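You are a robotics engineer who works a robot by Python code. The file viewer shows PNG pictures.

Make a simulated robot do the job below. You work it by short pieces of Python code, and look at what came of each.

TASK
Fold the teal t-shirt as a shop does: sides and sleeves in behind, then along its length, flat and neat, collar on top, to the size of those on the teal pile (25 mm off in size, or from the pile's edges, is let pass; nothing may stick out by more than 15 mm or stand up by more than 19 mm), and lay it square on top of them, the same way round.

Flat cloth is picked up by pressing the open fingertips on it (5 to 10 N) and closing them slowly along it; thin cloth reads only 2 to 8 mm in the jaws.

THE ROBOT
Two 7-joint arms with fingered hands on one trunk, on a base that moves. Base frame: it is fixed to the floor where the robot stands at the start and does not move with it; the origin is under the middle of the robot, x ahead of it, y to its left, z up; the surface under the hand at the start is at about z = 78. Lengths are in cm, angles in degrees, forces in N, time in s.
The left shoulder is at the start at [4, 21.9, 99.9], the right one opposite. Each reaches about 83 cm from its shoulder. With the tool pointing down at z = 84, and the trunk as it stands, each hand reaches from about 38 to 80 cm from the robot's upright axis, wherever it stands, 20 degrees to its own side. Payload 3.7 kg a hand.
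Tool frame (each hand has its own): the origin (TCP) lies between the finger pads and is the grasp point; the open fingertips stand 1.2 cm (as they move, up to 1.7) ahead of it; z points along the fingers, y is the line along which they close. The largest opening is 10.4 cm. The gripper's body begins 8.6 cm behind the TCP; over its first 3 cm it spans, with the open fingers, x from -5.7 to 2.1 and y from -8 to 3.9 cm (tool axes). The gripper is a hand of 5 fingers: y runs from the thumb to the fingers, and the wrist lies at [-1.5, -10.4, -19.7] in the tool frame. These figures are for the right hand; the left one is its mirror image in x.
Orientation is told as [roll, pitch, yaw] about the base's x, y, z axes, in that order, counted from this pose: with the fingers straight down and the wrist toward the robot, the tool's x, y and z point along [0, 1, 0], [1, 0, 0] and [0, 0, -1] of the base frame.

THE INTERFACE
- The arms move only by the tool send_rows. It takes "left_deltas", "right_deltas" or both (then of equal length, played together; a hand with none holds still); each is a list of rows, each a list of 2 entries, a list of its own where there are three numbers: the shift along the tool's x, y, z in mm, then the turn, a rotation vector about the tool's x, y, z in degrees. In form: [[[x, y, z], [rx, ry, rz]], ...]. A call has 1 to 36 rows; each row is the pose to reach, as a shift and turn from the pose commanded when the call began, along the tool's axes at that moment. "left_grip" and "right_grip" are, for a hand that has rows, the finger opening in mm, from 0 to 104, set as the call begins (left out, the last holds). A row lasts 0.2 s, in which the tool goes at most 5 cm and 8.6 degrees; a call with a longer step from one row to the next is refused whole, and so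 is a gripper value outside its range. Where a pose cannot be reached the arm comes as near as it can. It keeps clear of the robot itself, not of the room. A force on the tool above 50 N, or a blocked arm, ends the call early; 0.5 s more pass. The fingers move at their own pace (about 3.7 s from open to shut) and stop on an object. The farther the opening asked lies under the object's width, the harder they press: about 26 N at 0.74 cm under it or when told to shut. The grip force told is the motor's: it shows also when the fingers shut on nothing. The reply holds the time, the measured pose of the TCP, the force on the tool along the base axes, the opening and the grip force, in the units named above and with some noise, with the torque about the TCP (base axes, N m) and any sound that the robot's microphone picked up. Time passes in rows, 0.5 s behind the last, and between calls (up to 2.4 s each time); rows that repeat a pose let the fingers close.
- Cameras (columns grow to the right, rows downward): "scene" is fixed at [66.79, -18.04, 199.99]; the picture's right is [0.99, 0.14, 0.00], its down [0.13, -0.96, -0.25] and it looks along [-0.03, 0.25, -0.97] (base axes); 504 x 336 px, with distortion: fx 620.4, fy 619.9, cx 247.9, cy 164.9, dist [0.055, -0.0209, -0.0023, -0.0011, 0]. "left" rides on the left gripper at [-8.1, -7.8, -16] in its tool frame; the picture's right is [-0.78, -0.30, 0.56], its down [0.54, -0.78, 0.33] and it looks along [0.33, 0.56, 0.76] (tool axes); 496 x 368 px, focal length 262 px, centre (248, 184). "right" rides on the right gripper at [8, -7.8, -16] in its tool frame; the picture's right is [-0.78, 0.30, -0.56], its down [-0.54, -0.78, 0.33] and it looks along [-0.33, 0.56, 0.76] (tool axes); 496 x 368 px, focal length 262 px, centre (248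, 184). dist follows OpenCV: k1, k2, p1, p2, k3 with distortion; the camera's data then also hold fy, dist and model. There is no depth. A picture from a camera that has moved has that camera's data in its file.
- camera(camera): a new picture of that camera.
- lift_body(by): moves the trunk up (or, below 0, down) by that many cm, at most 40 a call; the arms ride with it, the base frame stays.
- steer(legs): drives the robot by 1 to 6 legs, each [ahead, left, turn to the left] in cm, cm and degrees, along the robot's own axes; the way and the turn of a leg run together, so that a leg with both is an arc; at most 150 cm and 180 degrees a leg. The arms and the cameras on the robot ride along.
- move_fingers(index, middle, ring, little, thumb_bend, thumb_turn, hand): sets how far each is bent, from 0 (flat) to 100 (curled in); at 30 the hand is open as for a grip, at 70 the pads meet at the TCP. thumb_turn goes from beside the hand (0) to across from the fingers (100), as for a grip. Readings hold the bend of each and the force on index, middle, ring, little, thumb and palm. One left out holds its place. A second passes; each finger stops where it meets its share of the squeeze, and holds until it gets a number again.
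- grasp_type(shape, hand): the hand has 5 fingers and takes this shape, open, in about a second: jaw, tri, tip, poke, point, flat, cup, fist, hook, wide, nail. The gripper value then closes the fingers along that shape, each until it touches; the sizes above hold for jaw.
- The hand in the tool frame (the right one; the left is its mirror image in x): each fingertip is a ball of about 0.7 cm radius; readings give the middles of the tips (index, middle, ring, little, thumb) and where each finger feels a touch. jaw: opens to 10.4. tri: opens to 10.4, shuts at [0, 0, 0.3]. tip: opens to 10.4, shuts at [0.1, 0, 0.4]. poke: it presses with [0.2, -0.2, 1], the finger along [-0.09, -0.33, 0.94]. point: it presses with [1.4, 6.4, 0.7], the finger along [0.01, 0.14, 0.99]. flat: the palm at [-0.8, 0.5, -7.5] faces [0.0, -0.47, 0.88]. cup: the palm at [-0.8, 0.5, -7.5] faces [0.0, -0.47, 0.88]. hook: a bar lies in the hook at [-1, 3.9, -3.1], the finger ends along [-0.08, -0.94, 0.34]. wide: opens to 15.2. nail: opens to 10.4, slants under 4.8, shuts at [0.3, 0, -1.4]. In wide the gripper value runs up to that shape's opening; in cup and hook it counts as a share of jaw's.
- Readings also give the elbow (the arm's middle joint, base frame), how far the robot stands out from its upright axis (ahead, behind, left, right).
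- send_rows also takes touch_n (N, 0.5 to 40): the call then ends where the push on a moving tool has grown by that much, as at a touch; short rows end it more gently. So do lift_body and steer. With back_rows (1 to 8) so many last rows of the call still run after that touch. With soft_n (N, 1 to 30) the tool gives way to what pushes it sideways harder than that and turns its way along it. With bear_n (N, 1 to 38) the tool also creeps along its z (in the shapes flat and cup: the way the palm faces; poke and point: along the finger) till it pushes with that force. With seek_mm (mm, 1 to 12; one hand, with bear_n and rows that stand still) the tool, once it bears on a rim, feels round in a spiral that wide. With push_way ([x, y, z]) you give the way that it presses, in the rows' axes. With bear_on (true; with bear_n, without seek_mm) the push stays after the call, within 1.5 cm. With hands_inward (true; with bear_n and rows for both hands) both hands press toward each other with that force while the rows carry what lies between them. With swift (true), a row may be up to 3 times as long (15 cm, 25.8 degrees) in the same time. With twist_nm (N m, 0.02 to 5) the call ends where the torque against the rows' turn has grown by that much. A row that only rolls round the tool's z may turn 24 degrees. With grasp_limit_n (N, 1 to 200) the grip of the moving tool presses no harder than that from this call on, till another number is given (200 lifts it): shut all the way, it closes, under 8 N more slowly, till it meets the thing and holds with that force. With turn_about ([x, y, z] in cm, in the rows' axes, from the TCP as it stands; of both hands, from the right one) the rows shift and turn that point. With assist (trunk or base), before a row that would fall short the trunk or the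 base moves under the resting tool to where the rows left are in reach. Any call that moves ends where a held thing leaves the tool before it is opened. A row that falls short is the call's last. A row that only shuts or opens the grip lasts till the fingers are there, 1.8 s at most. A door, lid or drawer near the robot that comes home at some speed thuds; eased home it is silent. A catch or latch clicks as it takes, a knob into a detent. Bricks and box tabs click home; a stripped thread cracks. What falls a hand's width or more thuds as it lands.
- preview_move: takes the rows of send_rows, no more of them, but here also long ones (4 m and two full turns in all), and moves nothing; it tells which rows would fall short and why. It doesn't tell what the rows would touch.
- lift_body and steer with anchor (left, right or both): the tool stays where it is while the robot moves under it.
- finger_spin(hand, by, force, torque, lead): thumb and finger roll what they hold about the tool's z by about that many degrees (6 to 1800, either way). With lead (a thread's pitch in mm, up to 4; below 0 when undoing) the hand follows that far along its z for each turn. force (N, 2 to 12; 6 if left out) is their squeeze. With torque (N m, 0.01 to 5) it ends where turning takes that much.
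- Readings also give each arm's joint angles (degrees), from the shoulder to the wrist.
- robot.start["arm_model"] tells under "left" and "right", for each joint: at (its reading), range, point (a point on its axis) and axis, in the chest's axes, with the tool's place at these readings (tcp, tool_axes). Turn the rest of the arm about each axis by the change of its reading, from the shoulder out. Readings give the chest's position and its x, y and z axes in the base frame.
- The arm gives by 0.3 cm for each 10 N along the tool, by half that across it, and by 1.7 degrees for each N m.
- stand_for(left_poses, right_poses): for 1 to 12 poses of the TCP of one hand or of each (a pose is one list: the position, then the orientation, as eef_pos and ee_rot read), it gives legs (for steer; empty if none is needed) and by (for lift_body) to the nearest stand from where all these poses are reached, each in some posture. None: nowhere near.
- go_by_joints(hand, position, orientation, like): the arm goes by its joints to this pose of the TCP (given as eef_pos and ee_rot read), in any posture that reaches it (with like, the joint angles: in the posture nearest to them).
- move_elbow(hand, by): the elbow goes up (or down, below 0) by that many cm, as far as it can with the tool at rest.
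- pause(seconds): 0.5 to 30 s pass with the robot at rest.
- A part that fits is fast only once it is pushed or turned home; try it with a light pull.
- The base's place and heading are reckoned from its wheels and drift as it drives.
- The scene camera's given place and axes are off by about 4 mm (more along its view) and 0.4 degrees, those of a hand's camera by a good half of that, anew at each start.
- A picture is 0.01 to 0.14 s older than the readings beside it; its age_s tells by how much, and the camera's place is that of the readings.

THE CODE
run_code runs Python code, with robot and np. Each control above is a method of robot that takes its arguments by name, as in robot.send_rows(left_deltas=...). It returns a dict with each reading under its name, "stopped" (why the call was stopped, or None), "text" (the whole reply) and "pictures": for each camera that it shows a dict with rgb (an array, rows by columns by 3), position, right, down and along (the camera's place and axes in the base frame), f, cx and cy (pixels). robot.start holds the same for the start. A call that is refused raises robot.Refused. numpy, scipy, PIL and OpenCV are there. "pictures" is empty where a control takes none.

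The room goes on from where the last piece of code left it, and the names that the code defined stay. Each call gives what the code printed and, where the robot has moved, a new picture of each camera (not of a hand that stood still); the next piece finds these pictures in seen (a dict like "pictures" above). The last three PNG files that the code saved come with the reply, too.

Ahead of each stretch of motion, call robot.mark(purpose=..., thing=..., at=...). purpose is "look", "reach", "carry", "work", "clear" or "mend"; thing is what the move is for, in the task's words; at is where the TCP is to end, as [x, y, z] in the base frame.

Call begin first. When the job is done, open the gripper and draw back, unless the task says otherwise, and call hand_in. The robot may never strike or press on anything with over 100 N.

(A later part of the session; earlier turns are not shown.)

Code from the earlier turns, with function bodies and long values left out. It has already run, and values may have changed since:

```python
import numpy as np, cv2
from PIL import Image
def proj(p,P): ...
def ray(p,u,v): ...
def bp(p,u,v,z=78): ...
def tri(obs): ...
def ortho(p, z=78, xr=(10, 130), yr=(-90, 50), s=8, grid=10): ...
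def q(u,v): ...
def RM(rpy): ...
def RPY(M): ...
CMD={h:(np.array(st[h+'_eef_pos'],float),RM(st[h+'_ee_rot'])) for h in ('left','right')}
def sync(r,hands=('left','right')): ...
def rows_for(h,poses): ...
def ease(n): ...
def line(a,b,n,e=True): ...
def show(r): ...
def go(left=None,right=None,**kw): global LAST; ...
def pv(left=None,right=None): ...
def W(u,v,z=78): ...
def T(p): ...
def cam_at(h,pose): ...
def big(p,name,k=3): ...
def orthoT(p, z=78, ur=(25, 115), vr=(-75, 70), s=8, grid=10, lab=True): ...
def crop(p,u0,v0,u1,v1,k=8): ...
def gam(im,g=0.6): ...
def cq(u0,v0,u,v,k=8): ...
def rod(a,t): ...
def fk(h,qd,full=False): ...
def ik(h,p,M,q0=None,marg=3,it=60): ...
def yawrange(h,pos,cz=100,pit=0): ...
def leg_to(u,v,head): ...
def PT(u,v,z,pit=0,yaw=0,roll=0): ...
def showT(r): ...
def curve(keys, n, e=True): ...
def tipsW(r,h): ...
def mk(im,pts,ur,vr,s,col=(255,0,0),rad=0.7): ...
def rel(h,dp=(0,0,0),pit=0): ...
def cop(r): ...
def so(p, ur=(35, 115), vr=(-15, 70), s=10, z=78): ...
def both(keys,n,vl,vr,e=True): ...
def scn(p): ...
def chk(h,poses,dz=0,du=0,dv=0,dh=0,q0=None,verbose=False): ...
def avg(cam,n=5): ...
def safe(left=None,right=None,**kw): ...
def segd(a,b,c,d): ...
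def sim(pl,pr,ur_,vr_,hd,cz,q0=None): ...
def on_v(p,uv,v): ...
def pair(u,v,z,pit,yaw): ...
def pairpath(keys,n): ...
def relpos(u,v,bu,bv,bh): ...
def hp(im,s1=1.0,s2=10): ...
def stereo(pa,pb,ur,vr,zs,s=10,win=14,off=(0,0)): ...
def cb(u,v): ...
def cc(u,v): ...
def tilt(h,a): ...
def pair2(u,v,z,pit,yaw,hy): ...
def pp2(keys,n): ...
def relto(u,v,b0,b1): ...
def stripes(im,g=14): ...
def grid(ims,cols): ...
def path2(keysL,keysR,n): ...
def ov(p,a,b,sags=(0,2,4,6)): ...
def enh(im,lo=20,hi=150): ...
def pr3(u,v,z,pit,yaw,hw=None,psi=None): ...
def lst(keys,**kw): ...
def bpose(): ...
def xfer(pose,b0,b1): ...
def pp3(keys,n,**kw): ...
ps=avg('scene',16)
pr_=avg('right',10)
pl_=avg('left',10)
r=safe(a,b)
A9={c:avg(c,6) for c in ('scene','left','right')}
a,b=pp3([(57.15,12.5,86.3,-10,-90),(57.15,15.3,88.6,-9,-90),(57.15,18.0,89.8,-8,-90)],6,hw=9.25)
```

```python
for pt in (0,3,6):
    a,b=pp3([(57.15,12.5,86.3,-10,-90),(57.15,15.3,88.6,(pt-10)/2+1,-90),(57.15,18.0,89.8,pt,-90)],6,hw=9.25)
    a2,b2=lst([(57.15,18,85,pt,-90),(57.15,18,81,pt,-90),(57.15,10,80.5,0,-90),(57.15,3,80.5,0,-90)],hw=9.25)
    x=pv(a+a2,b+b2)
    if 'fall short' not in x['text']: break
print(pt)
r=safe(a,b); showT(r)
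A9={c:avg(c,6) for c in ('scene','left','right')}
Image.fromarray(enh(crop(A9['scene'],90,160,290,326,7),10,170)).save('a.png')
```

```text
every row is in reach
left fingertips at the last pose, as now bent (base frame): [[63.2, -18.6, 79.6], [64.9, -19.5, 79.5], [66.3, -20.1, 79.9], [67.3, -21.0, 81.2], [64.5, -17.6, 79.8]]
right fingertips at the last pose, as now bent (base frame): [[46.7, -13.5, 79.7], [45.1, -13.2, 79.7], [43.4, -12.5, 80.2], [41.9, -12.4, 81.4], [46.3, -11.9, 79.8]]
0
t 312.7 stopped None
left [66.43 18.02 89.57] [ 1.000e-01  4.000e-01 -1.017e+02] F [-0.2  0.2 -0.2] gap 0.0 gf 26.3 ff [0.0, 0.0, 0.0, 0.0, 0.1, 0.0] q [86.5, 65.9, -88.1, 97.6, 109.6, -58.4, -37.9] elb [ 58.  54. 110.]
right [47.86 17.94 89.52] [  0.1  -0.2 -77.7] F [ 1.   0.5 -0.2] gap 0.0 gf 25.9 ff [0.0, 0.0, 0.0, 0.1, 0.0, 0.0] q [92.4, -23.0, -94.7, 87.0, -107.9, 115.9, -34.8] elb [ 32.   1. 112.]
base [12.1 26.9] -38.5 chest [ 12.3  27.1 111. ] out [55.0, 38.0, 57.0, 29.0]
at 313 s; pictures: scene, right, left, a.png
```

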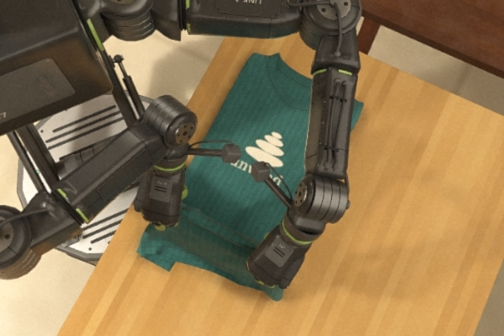

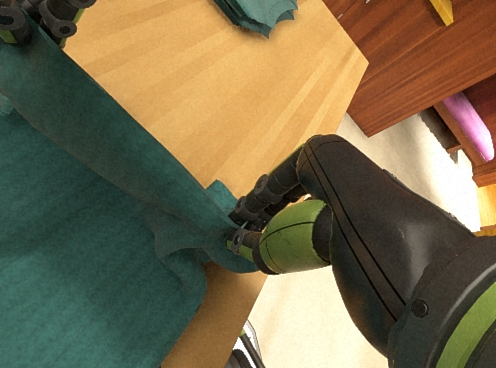

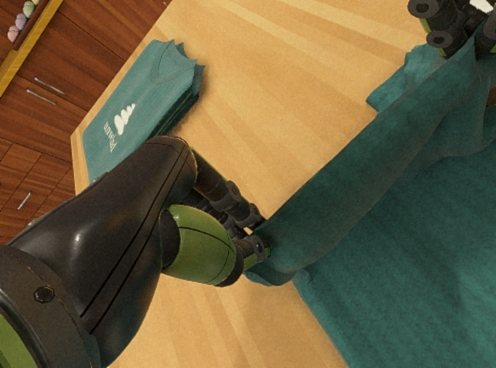

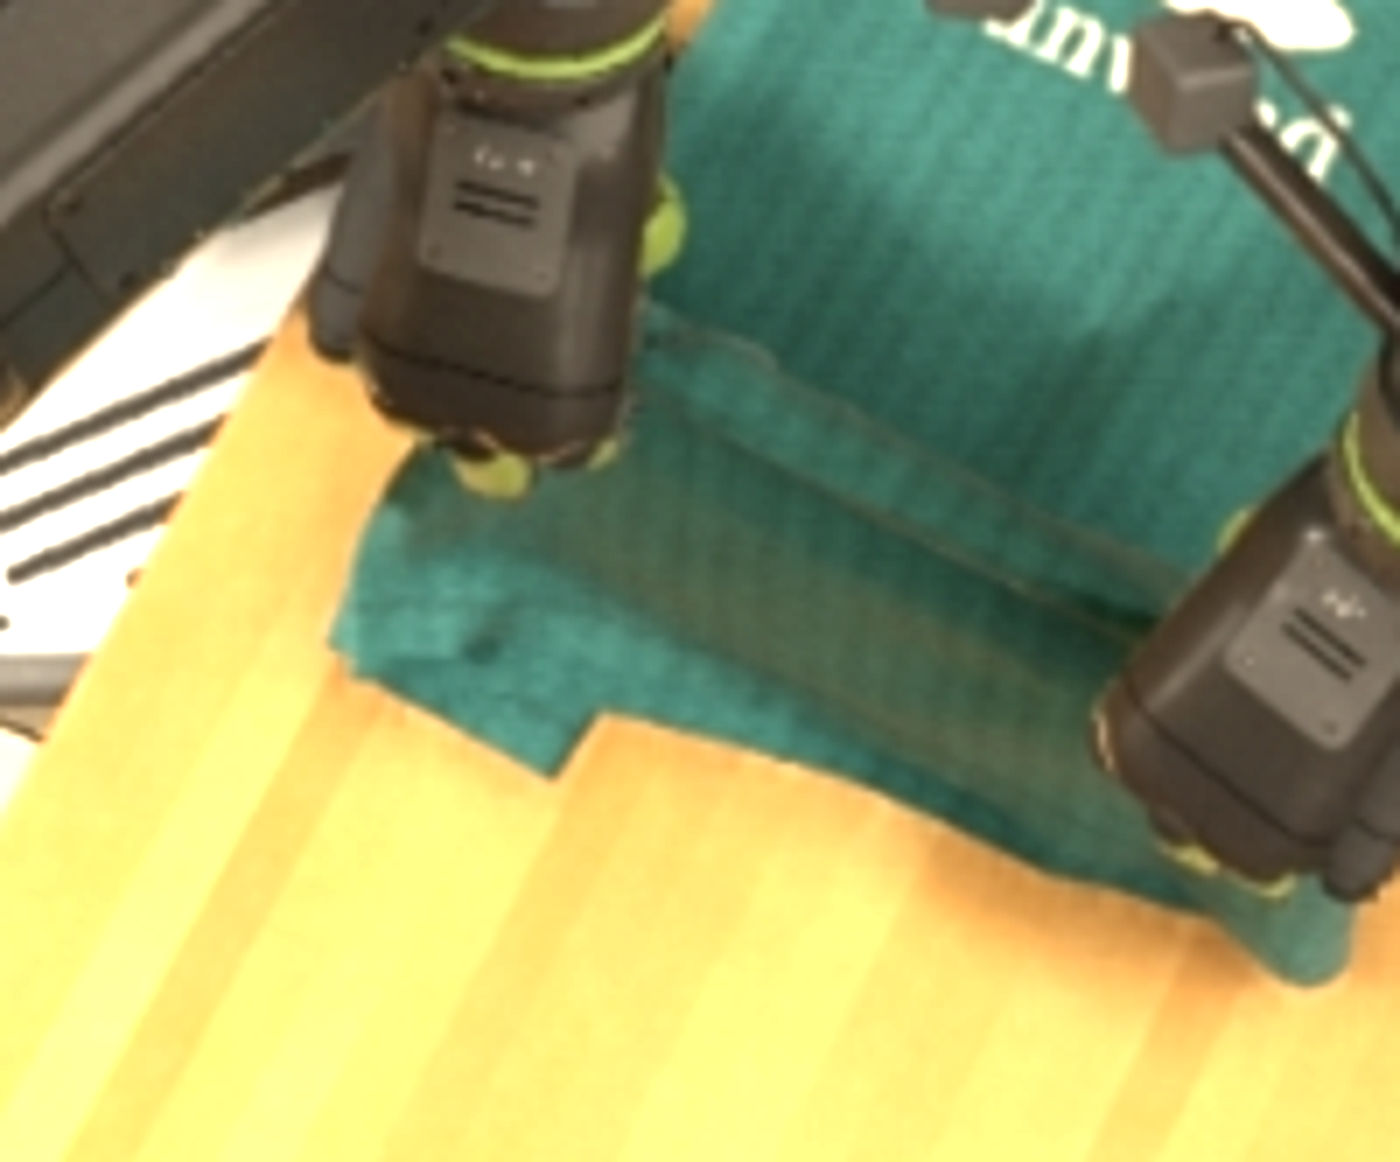

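```python
for pt in (2,5,8):
    a,b=pp3([(57.15,18.0,89.8,0,-90),(57.15,19.8,87.3,pt,-90),(57.15,20.2,84.5,pt,-90),(57.15,19.5,81.8,pt,-90)],8,hw=9.25)
    x=pv(a,b)
    if 'fall short' not in x['text']: break
print(pt)
r=safe(a,b); showT(r)
A9={c:avg(c,6) for c in ('scene','left','right')}
Image.fromarray(enh(crop(A9['scene'],90,160,290,326,7),10,170)).save('a.png')
```

```text
right hand would fall short: row 2, 3, 4, 5, 6, 7 (row 2: joint 2, 6 at its end (1 is at the shoulder); short by 1.1 cm and 1.0 degrees; no clear posture reaches the last pose from here; it does with the base 7.1 cm ahead and 7.1 to the left; it does with the tool turned by [15.0, -2.0, 0.0] degrees about the base axes; with assist the robot looks for a place from which the rows are in reach)
left fingertips at the last pose, as now bent (base frame): [[68.5, -3.0, 81.1], [70.2, -3.9, 81.0], [71.6, -4.5, 81.4], [72.7, -5.4, 82.7], [69.8, -2.0, 81.2]]
right fingertips at the last pose, as now bent (base frame): [[52.1, 2.1, 80.9], [50.5, 2.4, 80.9], [48.7, 3.1, 81.4], [47.2, 3.1, 82.6], [51.6, 3.7, 81.1]]
every row is in reach
left fingertips at the last pose, as now bent (base frame): [[68.5, -3.0, 81.1], [70.2, -3.9, 81.0], [71.6, -4.5, 81.4], [72.6, -5.5, 82.7], [69.8, -2.0, 81.3]]
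right fingertips at the last pose, as now bent (base frame): [[52.1, 2.1, 80.9], [50.5, 2.4, 80.9], [48.7, 3.1, 81.4], [47.2, 3.1, 82.6], [51.6, 3.7, 81.1]]
5
t 314.9 stopped None
left [66.4  19.62 81.58] [  -0.3    5.5 -101.8] F [-0.4  1.   1.9] gap 0.0 gf 25.2 ff [0.1, 0.0, 0.0, 0.1, 0.1, 0.1] q [79.4, 64.3, -92.1, 95.6, 104.2, -53.2, -39.7] elb [ 58.  54. 108.]
right [47.89 19.42 81.49] [ -0.1   5.1 -78.2] F [0.8 0.7 1.6] gap 0.0 gf 26.1 ff [0.0, 0.0, 0.1, 0.0, 0.0, 0.1] q [76.2, -22.4, -96.8, 83.4, -121.1, 113.4, -36.9] elb [ 32.   1. 104.]
base [12.1 26.9] -38.5 chest [ 12.3  27.1 111.1] out [54.0, 38.0, 56.0, 29.0]
at 315 s; pictures: scene, right, left, a.png
```

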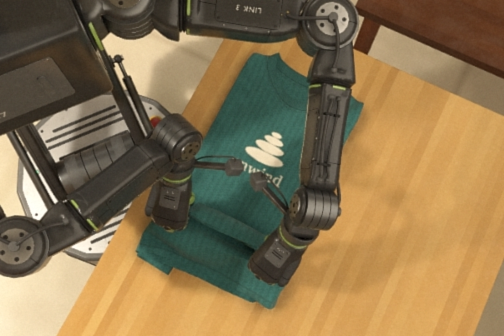

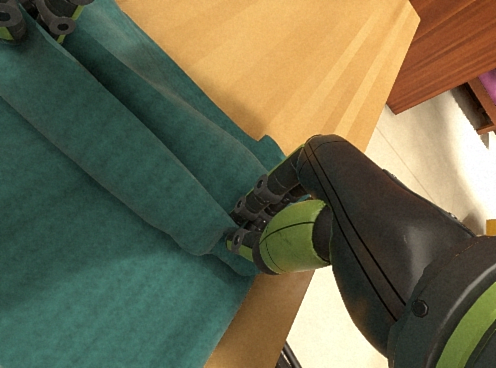

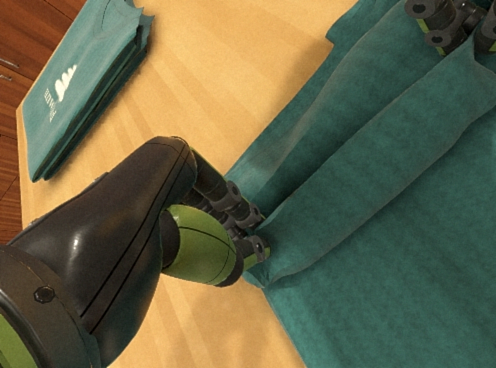

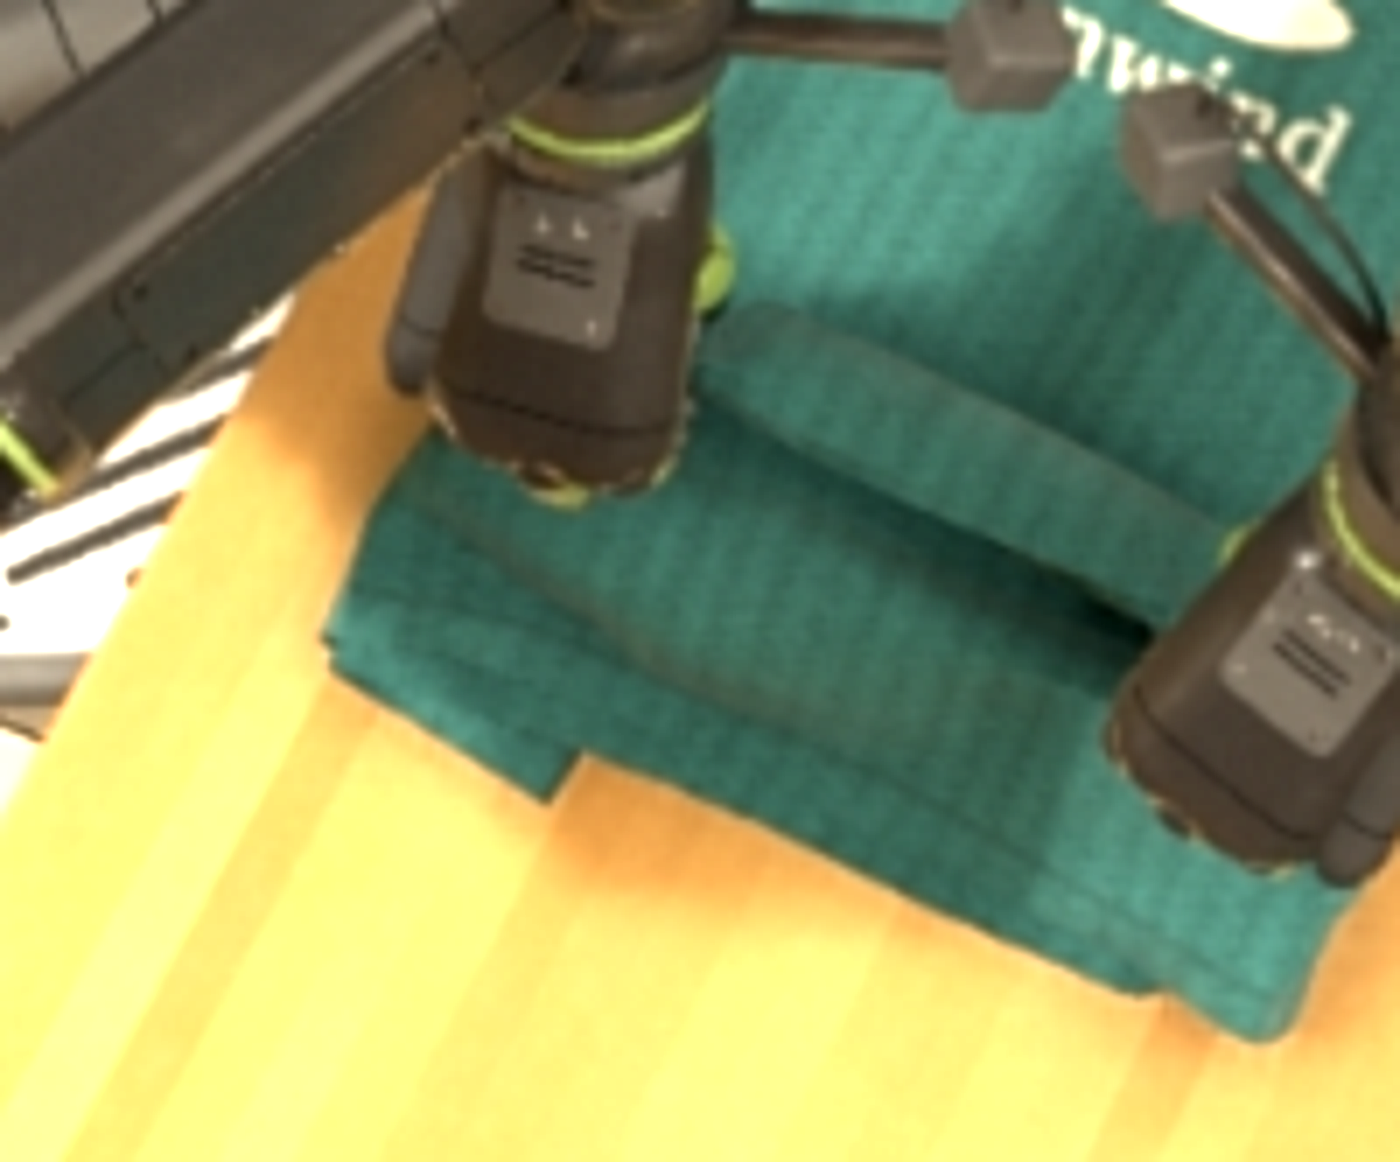

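```python
a,b=pp3([(57.15,19.5,81.8,5,-90),(57.15,17,82.6,4,-90),(57.15,12,82.0,1,-90),(57.15,7,80.9,-2,-90),(57.15,2.5,80.6,-3,-90)],14,hw=9.25)
r=safe(a,b); showT(r)
A9={c:avg(c,6) for c in ('scene','left','right')}
Image.fromarray(so(A9['scene'],ur=(30,85),vr=(-15,70),s=12)).save('a.png')
ur=(35,80);vr=(-25,20)
i1=orthoT(A9['left'],z=79,ur=ur,vr=vr,s=16,grid=5); i2=orthoT(A9['right'],z=79,ur=ur,vr=vr,s=16,grid=5)
Image.fromarray(enh(np.hstack([i1,i2]),10,190)).save('b.png')
```

```text
t 318.3 stopped None
left [66.41  2.6  80.23] [-1.00e-01 -2.60e+00 -1.02e+02] F [-0.2  0.8  1.1] gap 0.0 gf 25.5 ff [0.0, 0.0, 0.0, 0.1, 0.1, 0.0] q [77.0, 39.1, -89.8, 73.5, 107.2, -46.3, -40.3] elb [ 60.  40. 105.]
right [47.85  2.38 80.35] [ -0.1  -3.1 -77.7] F [1.5 1.8 2.5] gap 0.0 gf 26.5 ff [0.0, 0.0, 0.1, 0.0, 0.1, 0.0] q [81.5, -0.7, -102.9, 95.1, -127.3, 107.7, -44.4] elb [ 27. -10. 106.]
base [12.1 26.9] -38.5 chest [ 12.3  27.  111. ] out [64.0, 38.0, 47.0, 27.0]
at 319 s; pictures: scene, right, left, a.png, b.png
```

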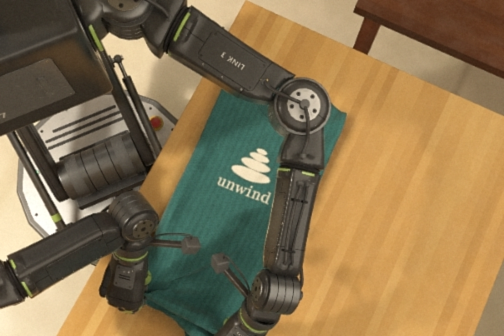

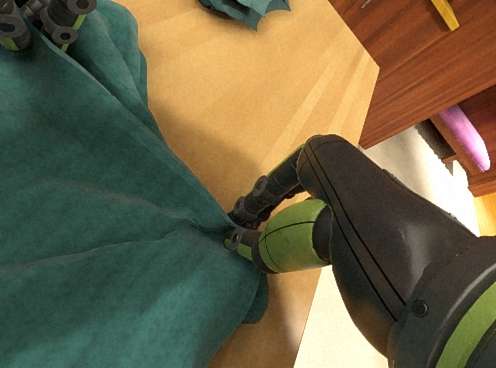

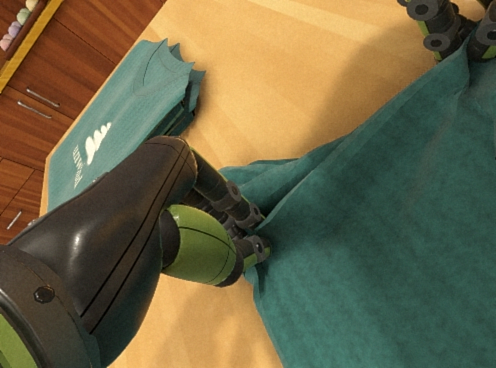

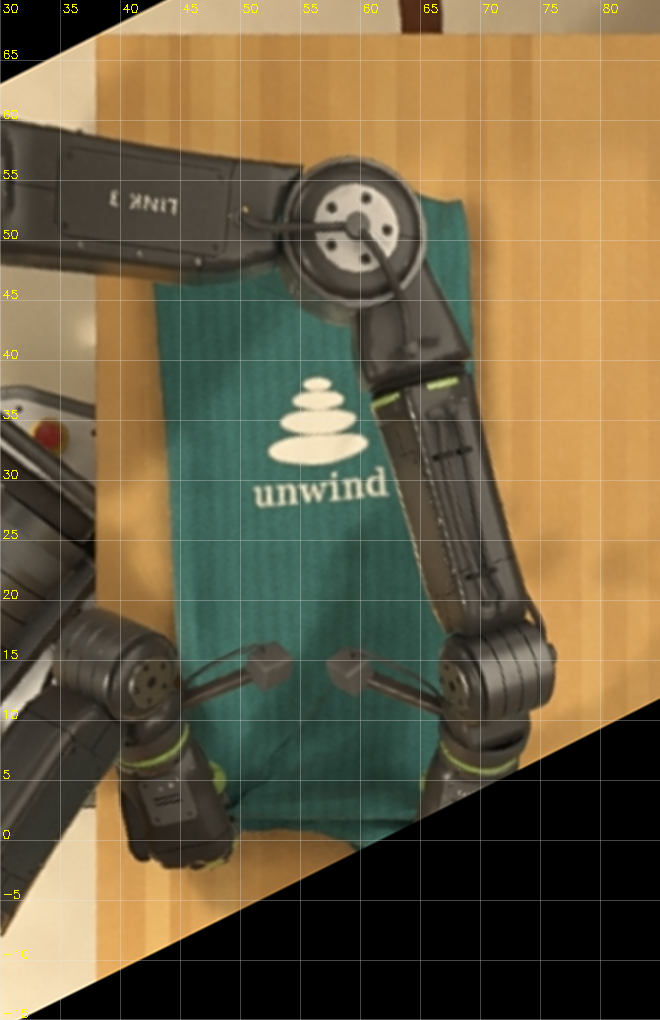

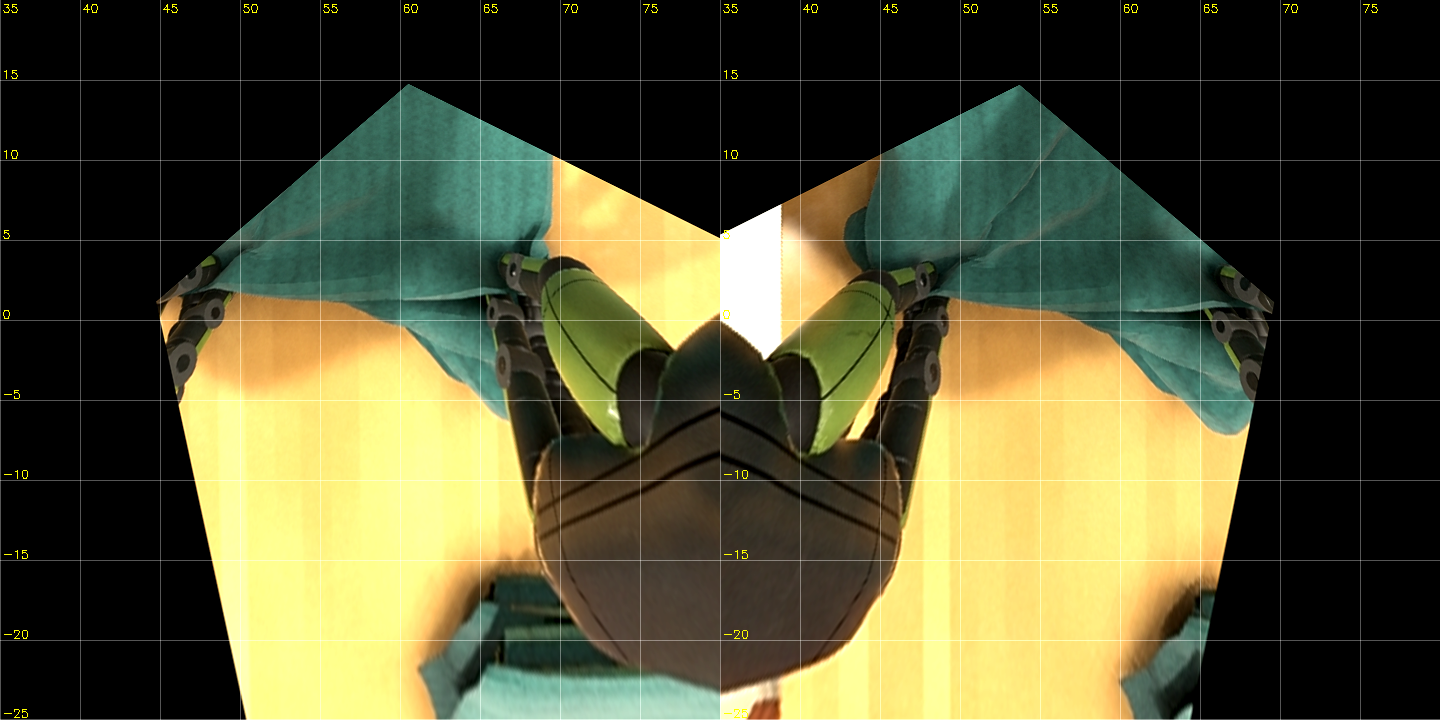

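```python
a,b=pp3([(57.15,2.5,80.6,-3,-90),(57.15,3.2,84.5,-1,-90),(57.15,5.2,89.8,0,-90),(57.15,7.3,93.6,0,-90)],9,hw=9.25)
r=safe(a,b); showT(r)
A9={c:avg(c,6) for c in ('scene','left','right')}
Image.fromarray(enh(crop(A9['scene'],90,180,290,336,7),10,170)).save('a.png')
```

```text
t 321.0 stopped None
left [66.44  7.39 93.2 ] [-1.000e-01  7.000e-01 -1.019e+02] F [ 0.4  0.4 -0.3] gap 0.0 gf 26.3 ff [0.0, 0.0, 0.0, 0.0, 0.0, 0.1] q [92.0, 47.9, -89.0, 84.7, 108.7, -60.5, -30.9] elb [ 60.  45. 112.]
right [47.84  7.23 93.23] [ -0.2   0.  -78. ] F [ 0.7  0.4 -0.2] gap 0.0 gf 26.0 ff [0.0, 0.0, 0.0, 0.1, 0.0, 0.0] q [99.3, -5.7, -94.4, 96.6, -105.5, 112.2, -42.6] elb [ 29.  -8. 116.]
base [12.1 26.9] -38.5 chest [ 12.3  27.  111. ] out [61.0, 38.0, 51.0, 28.0]
at 322 s; pictures: scene, right, left, a.png
```

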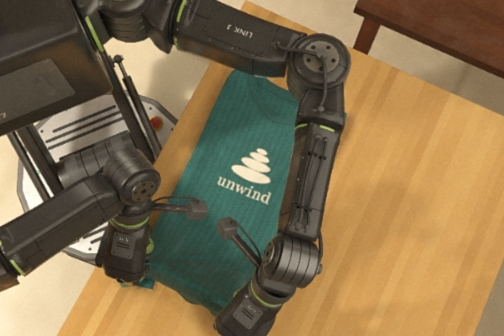

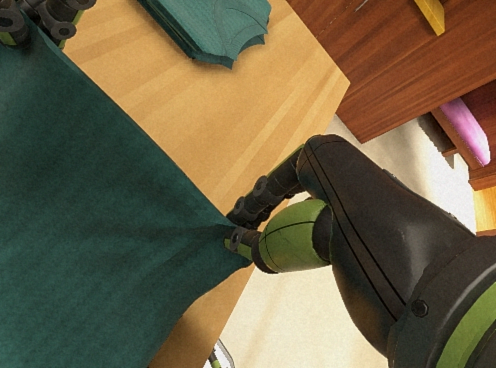

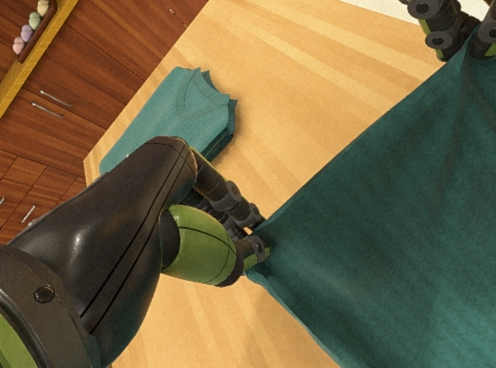

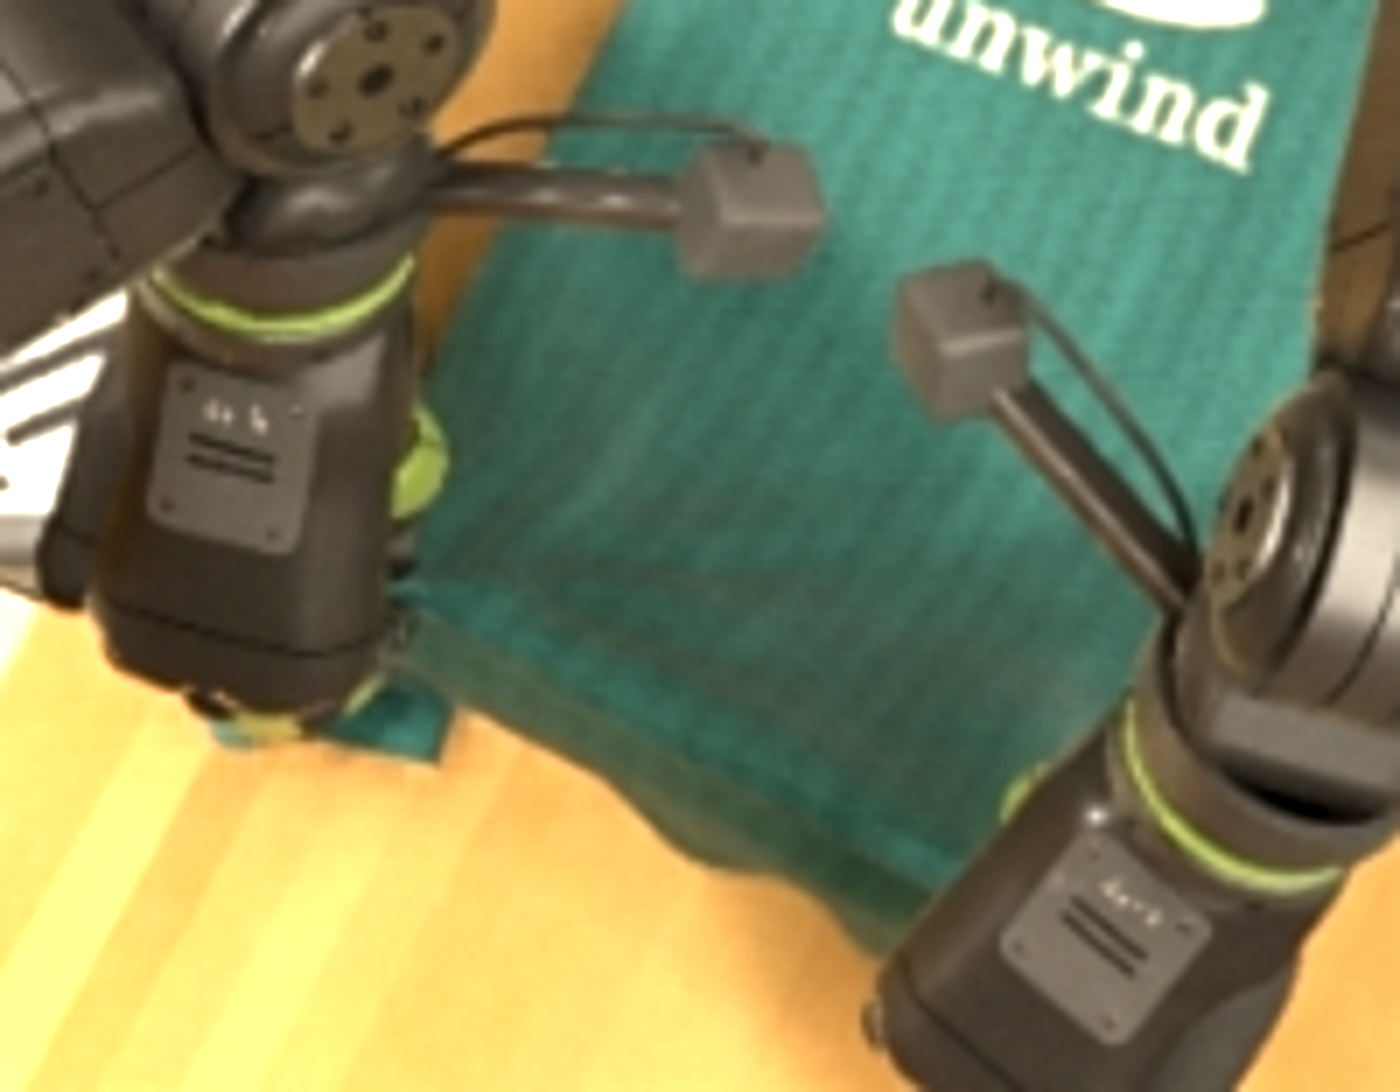

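```python
a,b=pp3([(57.15,7.3,93.6,0,-90),(57.15,8.2,92.0,0,-90),(57.15,11,90.6,0,-90),(57.15,14.6,88.9,1,-90),(57.15,16.3,86.3,3,-90),(57.15,16.3,82.9,3,-90)],13,hw=9.25)
r=safe(a,b); showT(r)
A9={c:avg(c,6) for c in ('scene','left','right')}
Image.fromarray(enh(crop(A9['scene'],90,180,290,336,7),10,170)).save('a.png')
ur=(35,80);vr=(-15,30)
i1=orthoT(A9['left'],z=79,ur=ur,vr=vr,s=16,grid=5); i2=orthoT(A9['right'],z=79,ur=ur,vr=vr,s=16,grid=5)
Image.fromarray(enh(np.hstack([i1,i2]),10,190)).save('b.png')
```

```text
t 325.1 stopped None
left [66.4  16.38 82.62] [   0.     3.3 -101.9] F [0.4 0.4 0.3] gap 0.0 gf 25.4 ff [0.1, 0.1, 0.0, 0.0, 0.0, 0.0] q [81.5, 60.5, -93.3, 93.6, 105.6, -51.5, -38.6] elb [ 59.  52. 108.]
right [47.84 16.14 82.51] [  0.    2.8 -78.1] F [0.7 0.8 0.5] gap 0.0 gf 25.8 ff [0.0, 0.1, 0.0, 0.1, 0.0, 0.0] q [81.3, -18.6, -98.9, 87.4, -117.6, 111.8, -36.0] elb [ 32.  -1. 106.]
base [12.1 26.9] -38.5 chest [ 12.3  27.1 111.1] out [56.0, 37.0, 55.0, 28.0]
at 334 s; pictures: scene, right, left, a.png, b.png
```

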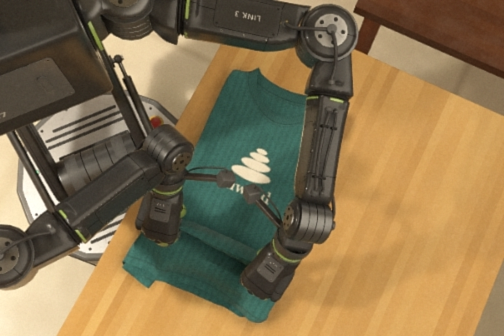

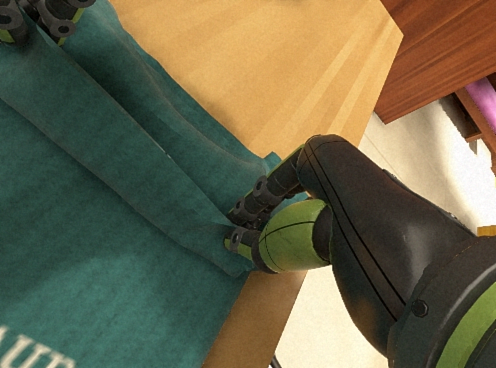

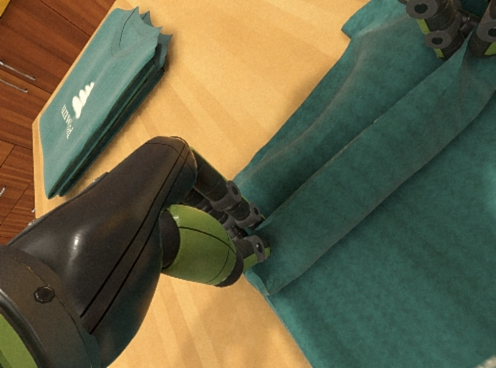

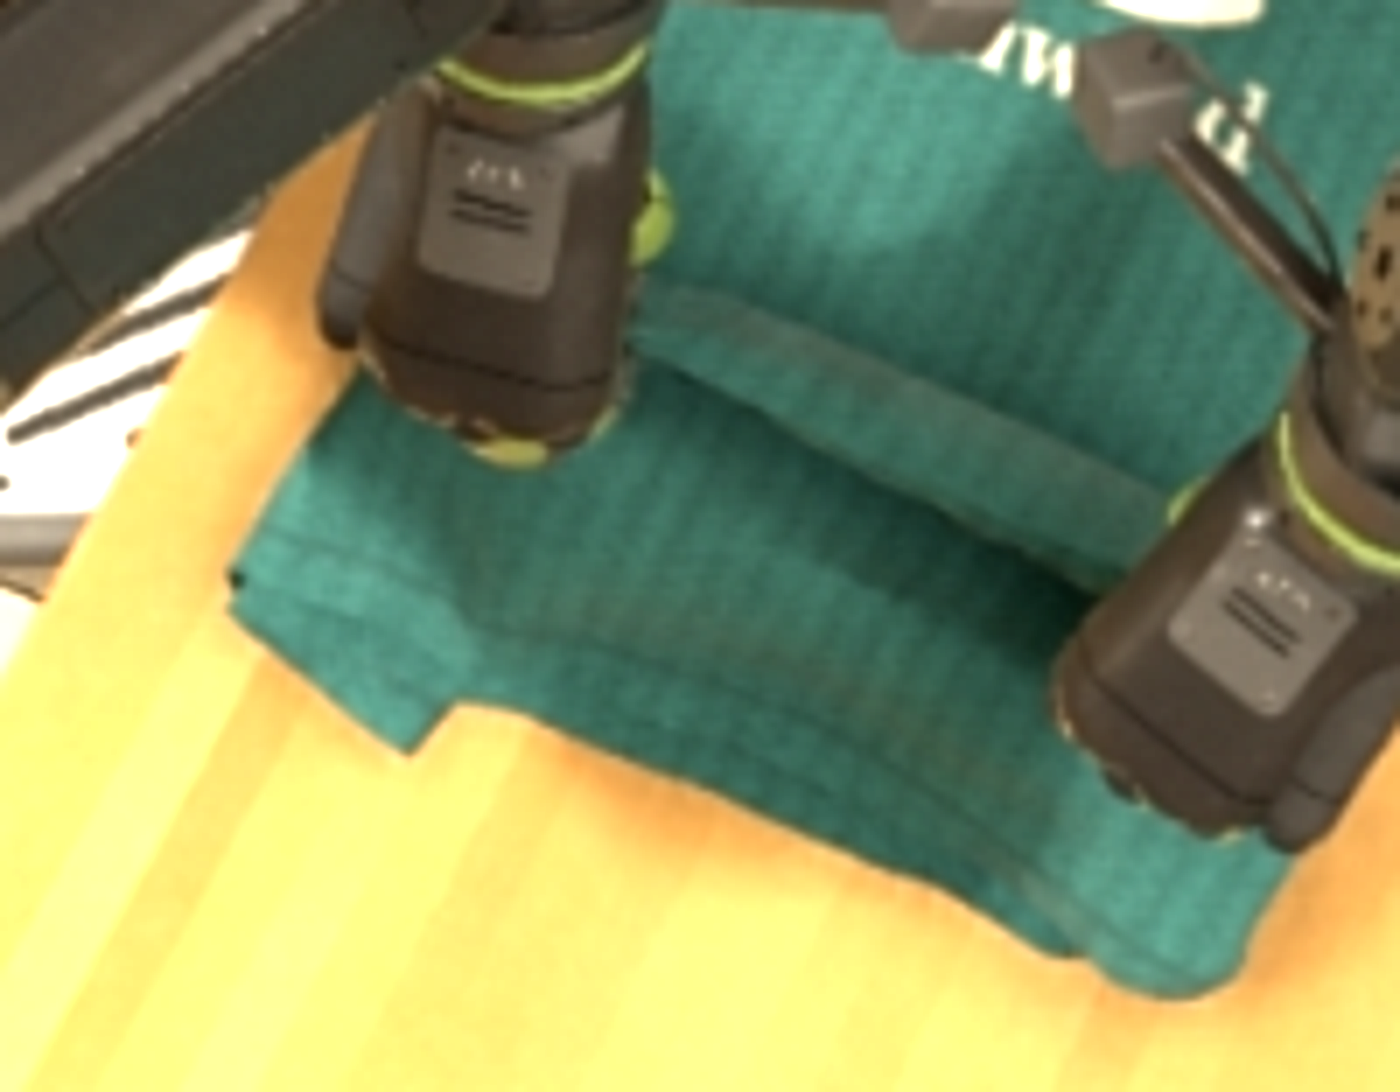

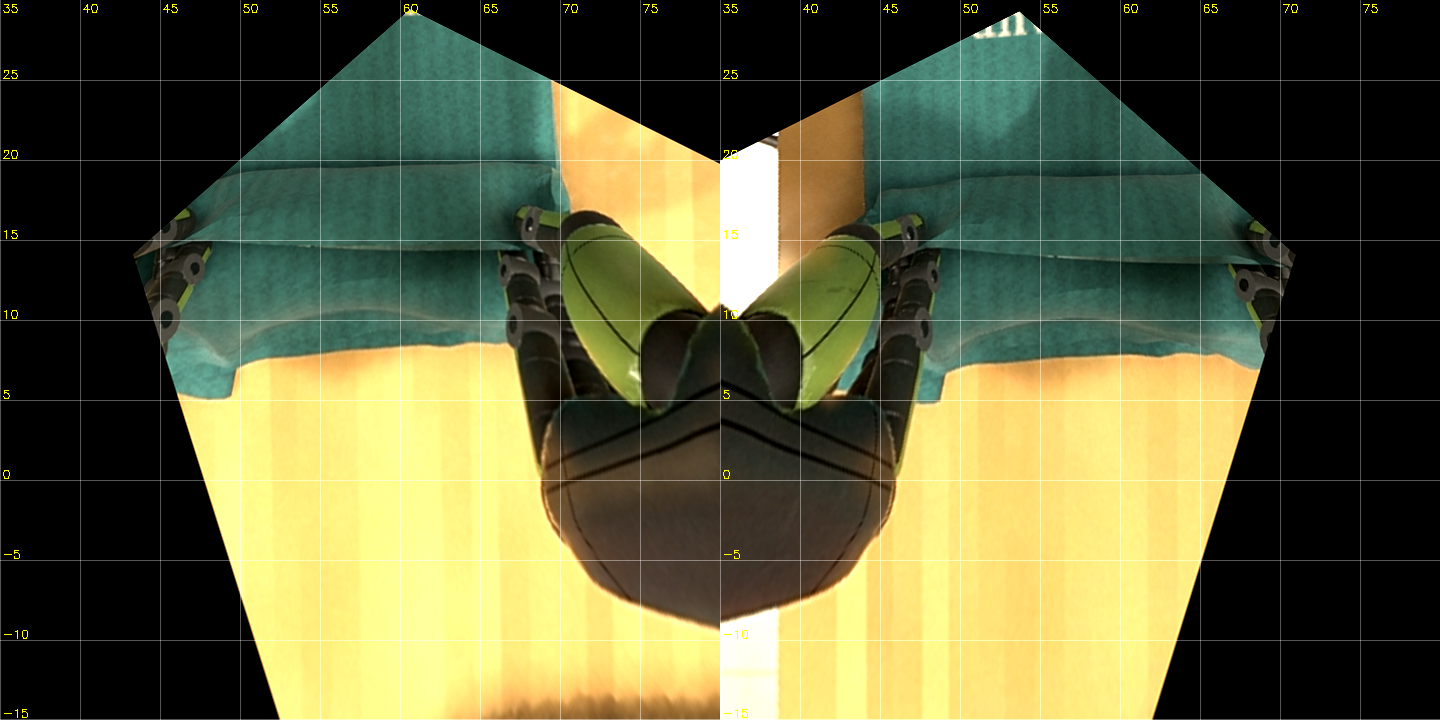

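```python
robot.mark(purpose='mend',thing='teal t-shirt, corner of the near flap',at=W(47.4,5.3,79.3).round(1).tolist())
r=go(right=[CMD['right']]*4,right_grip=26)
pr=curve([CMD['right'],PT(47.85,15.6,86.5,2,-78),PT(47.6,9,88,1,-78),PT(47.3,5.2,86,0,-78)],8)
r=safe(right=pr)
r=robot.grasp_type(shape='poke',hand='right'); LAST=r; showT(r); print(r['right_fingertips'],r['right_bend'])
A10={c:avg(c,6) for c in ('scene','left','right')}
ur=(35,65);vr=(-5,25)
tp=tipsW(r,'right')[:1]
i1=mk(orthoT(A10['left'],z=78.3,ur=ur,vr=vr,s=24,grid=5),tp,ur,vr,24); i2=mk(orthoT(A10['right'],z=78.3,ur=ur,vr=vr,s=24,grid=5),tp,ur,vr,24)
Image.fromarray(enh(np.hstack([i1,i2]),10,190)).save('b.png')
```

```text
t 340.4 stopped None
left [66.39 16.4  82.61] [   0.     3.3 -101.9] F [0.6 0.3 0.5] gap 0.0 gf 26.3 ff [0.0, 0.0, 0.0, 0.0, 0.1, 0.1] q [81.5, 60.6, -93.2, 93.6, 105.6, -51.5, -38.7] elb [ 59.  52. 108.]
right [47.26  5.09 85.64] [ -0.2   0.  -78.1] F [0.3 0.4 0.1] gap 0.0 gf 0.0 ff [0.0, 0.0, 0.0, 0.0, 0.0, 0.1] q [87.8, -2.2, -98.4, 98.2, -117.6, 110.5, -42.4] elb [ 28. -10. 110.]
base [12.1 26.9] -38.5 chest [ 12.3  27.  111.1] out [56.0, 37.0, 55.0, 27.0]
[[0.18, 0.19, 0.33], [-0.98, -0.43, -4.23], [-2.52, -0.6, -5.25], [-3.87, -0.85, -5.67], [1.39, -0.03, -3.53]] [70.0, 90.0, 93.0, 92.0, 100.0, 89.0]
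at 340 s; pictures: scene, right, b.png
```

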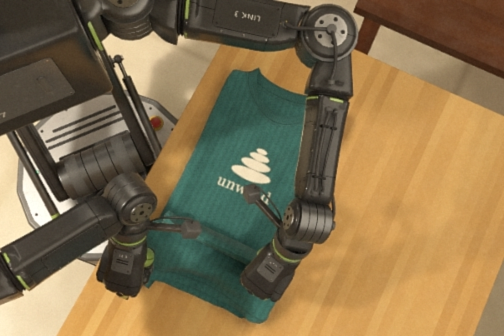

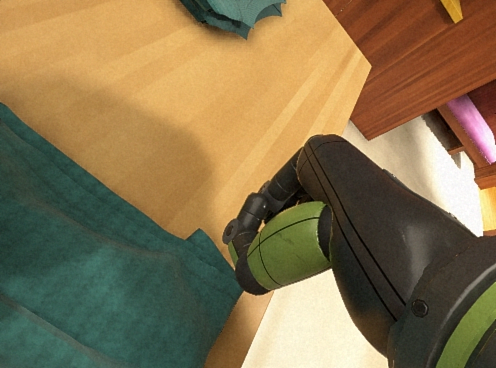

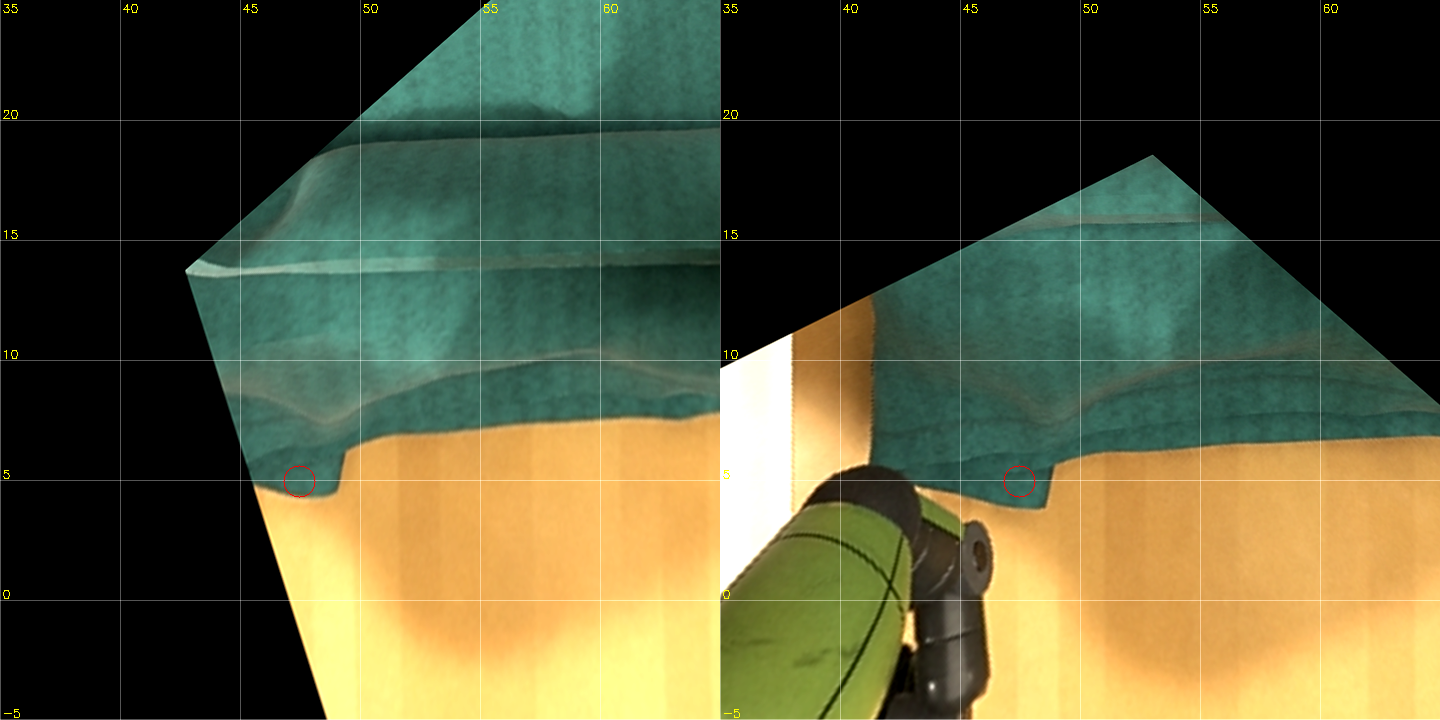

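```python
r=safe(right=line(CMD['right'],PT(47.1,4.95,79.9,0,-78),5))
r=go(right=[CMD['right']]*7,bear_n=5,push_way=[0,0,1]); showT(r); print(T(tipsW(r,'right')[0]))
A10={c:avg(c,4) for c in ('left','right')}
Image.fromarray(np.hstack([enh(crop(A10['left'],330,0,496,150,5),5,170),enh(crop(A10['right'],150,170,316,320,5),5,170)])).save('b.png')
```

```text
t 343.5 stopped None
left [66.38 16.39 82.61] [   0.     3.3 -101.9] F [0.6 0.4 0.7] gap 0.0 gf 26.2 ff [0.0, 0.0, 0.0, 0.0, 0.0, 0.1] q [81.6, 60.6, -93.2, 93.6, 105.7, -51.6, -38.7] elb [ 59.  52. 108.]
right [47.06  4.74 79.09] [ -0.2  -0.2 -78.1] F [-0.5 -0.5  4.9] gap 0.0 gf 0.1 ff [0.0, 0.0, 0.0, 0.0, 0.0, 0.0] q [77.5, -1.8, -100.7, 95.1, -128.4, 109.1, -43.6] elb [ 27. -10. 104.]
base [12.1 26.9] -38.5 chest [ 12.2  27.1 111. ] out [56.0, 38.0, 55.0, 27.0]
[47.2551204   4.83059705 78.75909646]
at 344 s; pictures: scene, right, b.png
```

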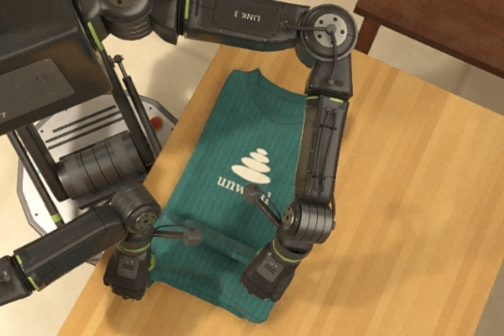

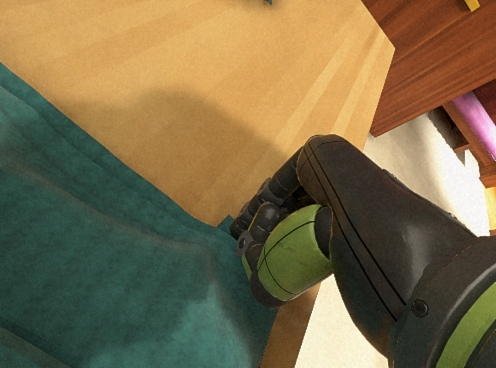

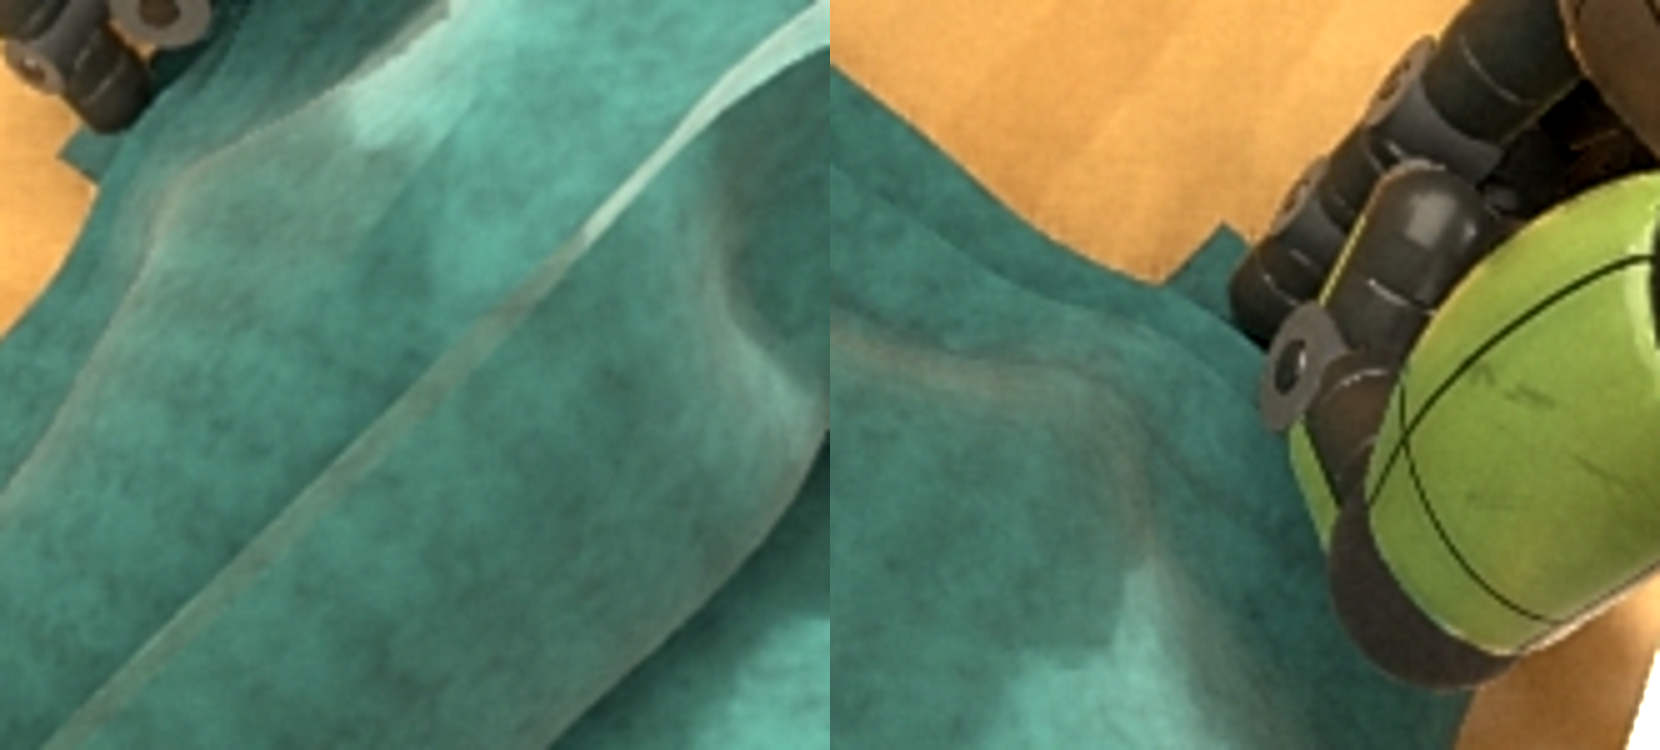

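```python
robot.mark(purpose='mend',thing='teal t-shirt, pull the hem end and near flap straight',at=W(53.8,-12.8,79.1).round(1).tolist())
p0=T(CMD['right'][0])
r=go(right=line(CMD['right'],(W(48.6,1.2,p0[2]),CMD['right'][1]),6),bear_n=5,push_way=[0,0,1]); showT(r); print(T(tipsW(r,'right')[0]))
A10={c:avg(c,4) for c in ('scene','left','right')}
ur=(35,75);vr=(-10,25)
tp=tipsW(r,'right')[:1]
i1=mk(orthoT(A10['left'],z=78.3,ur=ur,vr=vr,s=18,grid=5),tp,ur,vr,18); i2=mk(orthoT(A10['right'],z=78.3,ur=ur,vr=vr,s=18,grid=5),tp,ur,vr,18)
Image.fromarray(enh(np.hstack([i1,i2]),10,190)).save('b.png')
```

```text
t 345.2 stopped None
left [66.38 16.39 82.62] [   0.     3.3 -101.9] F [0.6 0.6 0.6] gap 0.0 gf 26.3 ff [0.0, 0.0, 0.0, 0.1, 0.0, 0.0] q [81.6, 60.6, -93.2, 93.6, 105.7, -51.6, -38.7] elb [ 59.  52. 108.]
right [48.64  1.25 78.83] [ -0.3   0.  -78.1] F [-0.3  1.2  3. ] gap 0.0 gf 0.2 ff [0.0, 0.0, 0.1, 0.1, 0.0, 0.1] q [78.9, 1.3, -101.2, 92.0, -129.0, 104.5, -48.5] elb [ 27. -11. 105.]
base [12.1 26.9] -38.5 chest [ 12.3  27.1 111. ] out [56.0, 38.0, 55.0, 27.0]
[48.72746978  1.86534193 78.81890058]
at 345 s; pictures: scene, right, b.png
```

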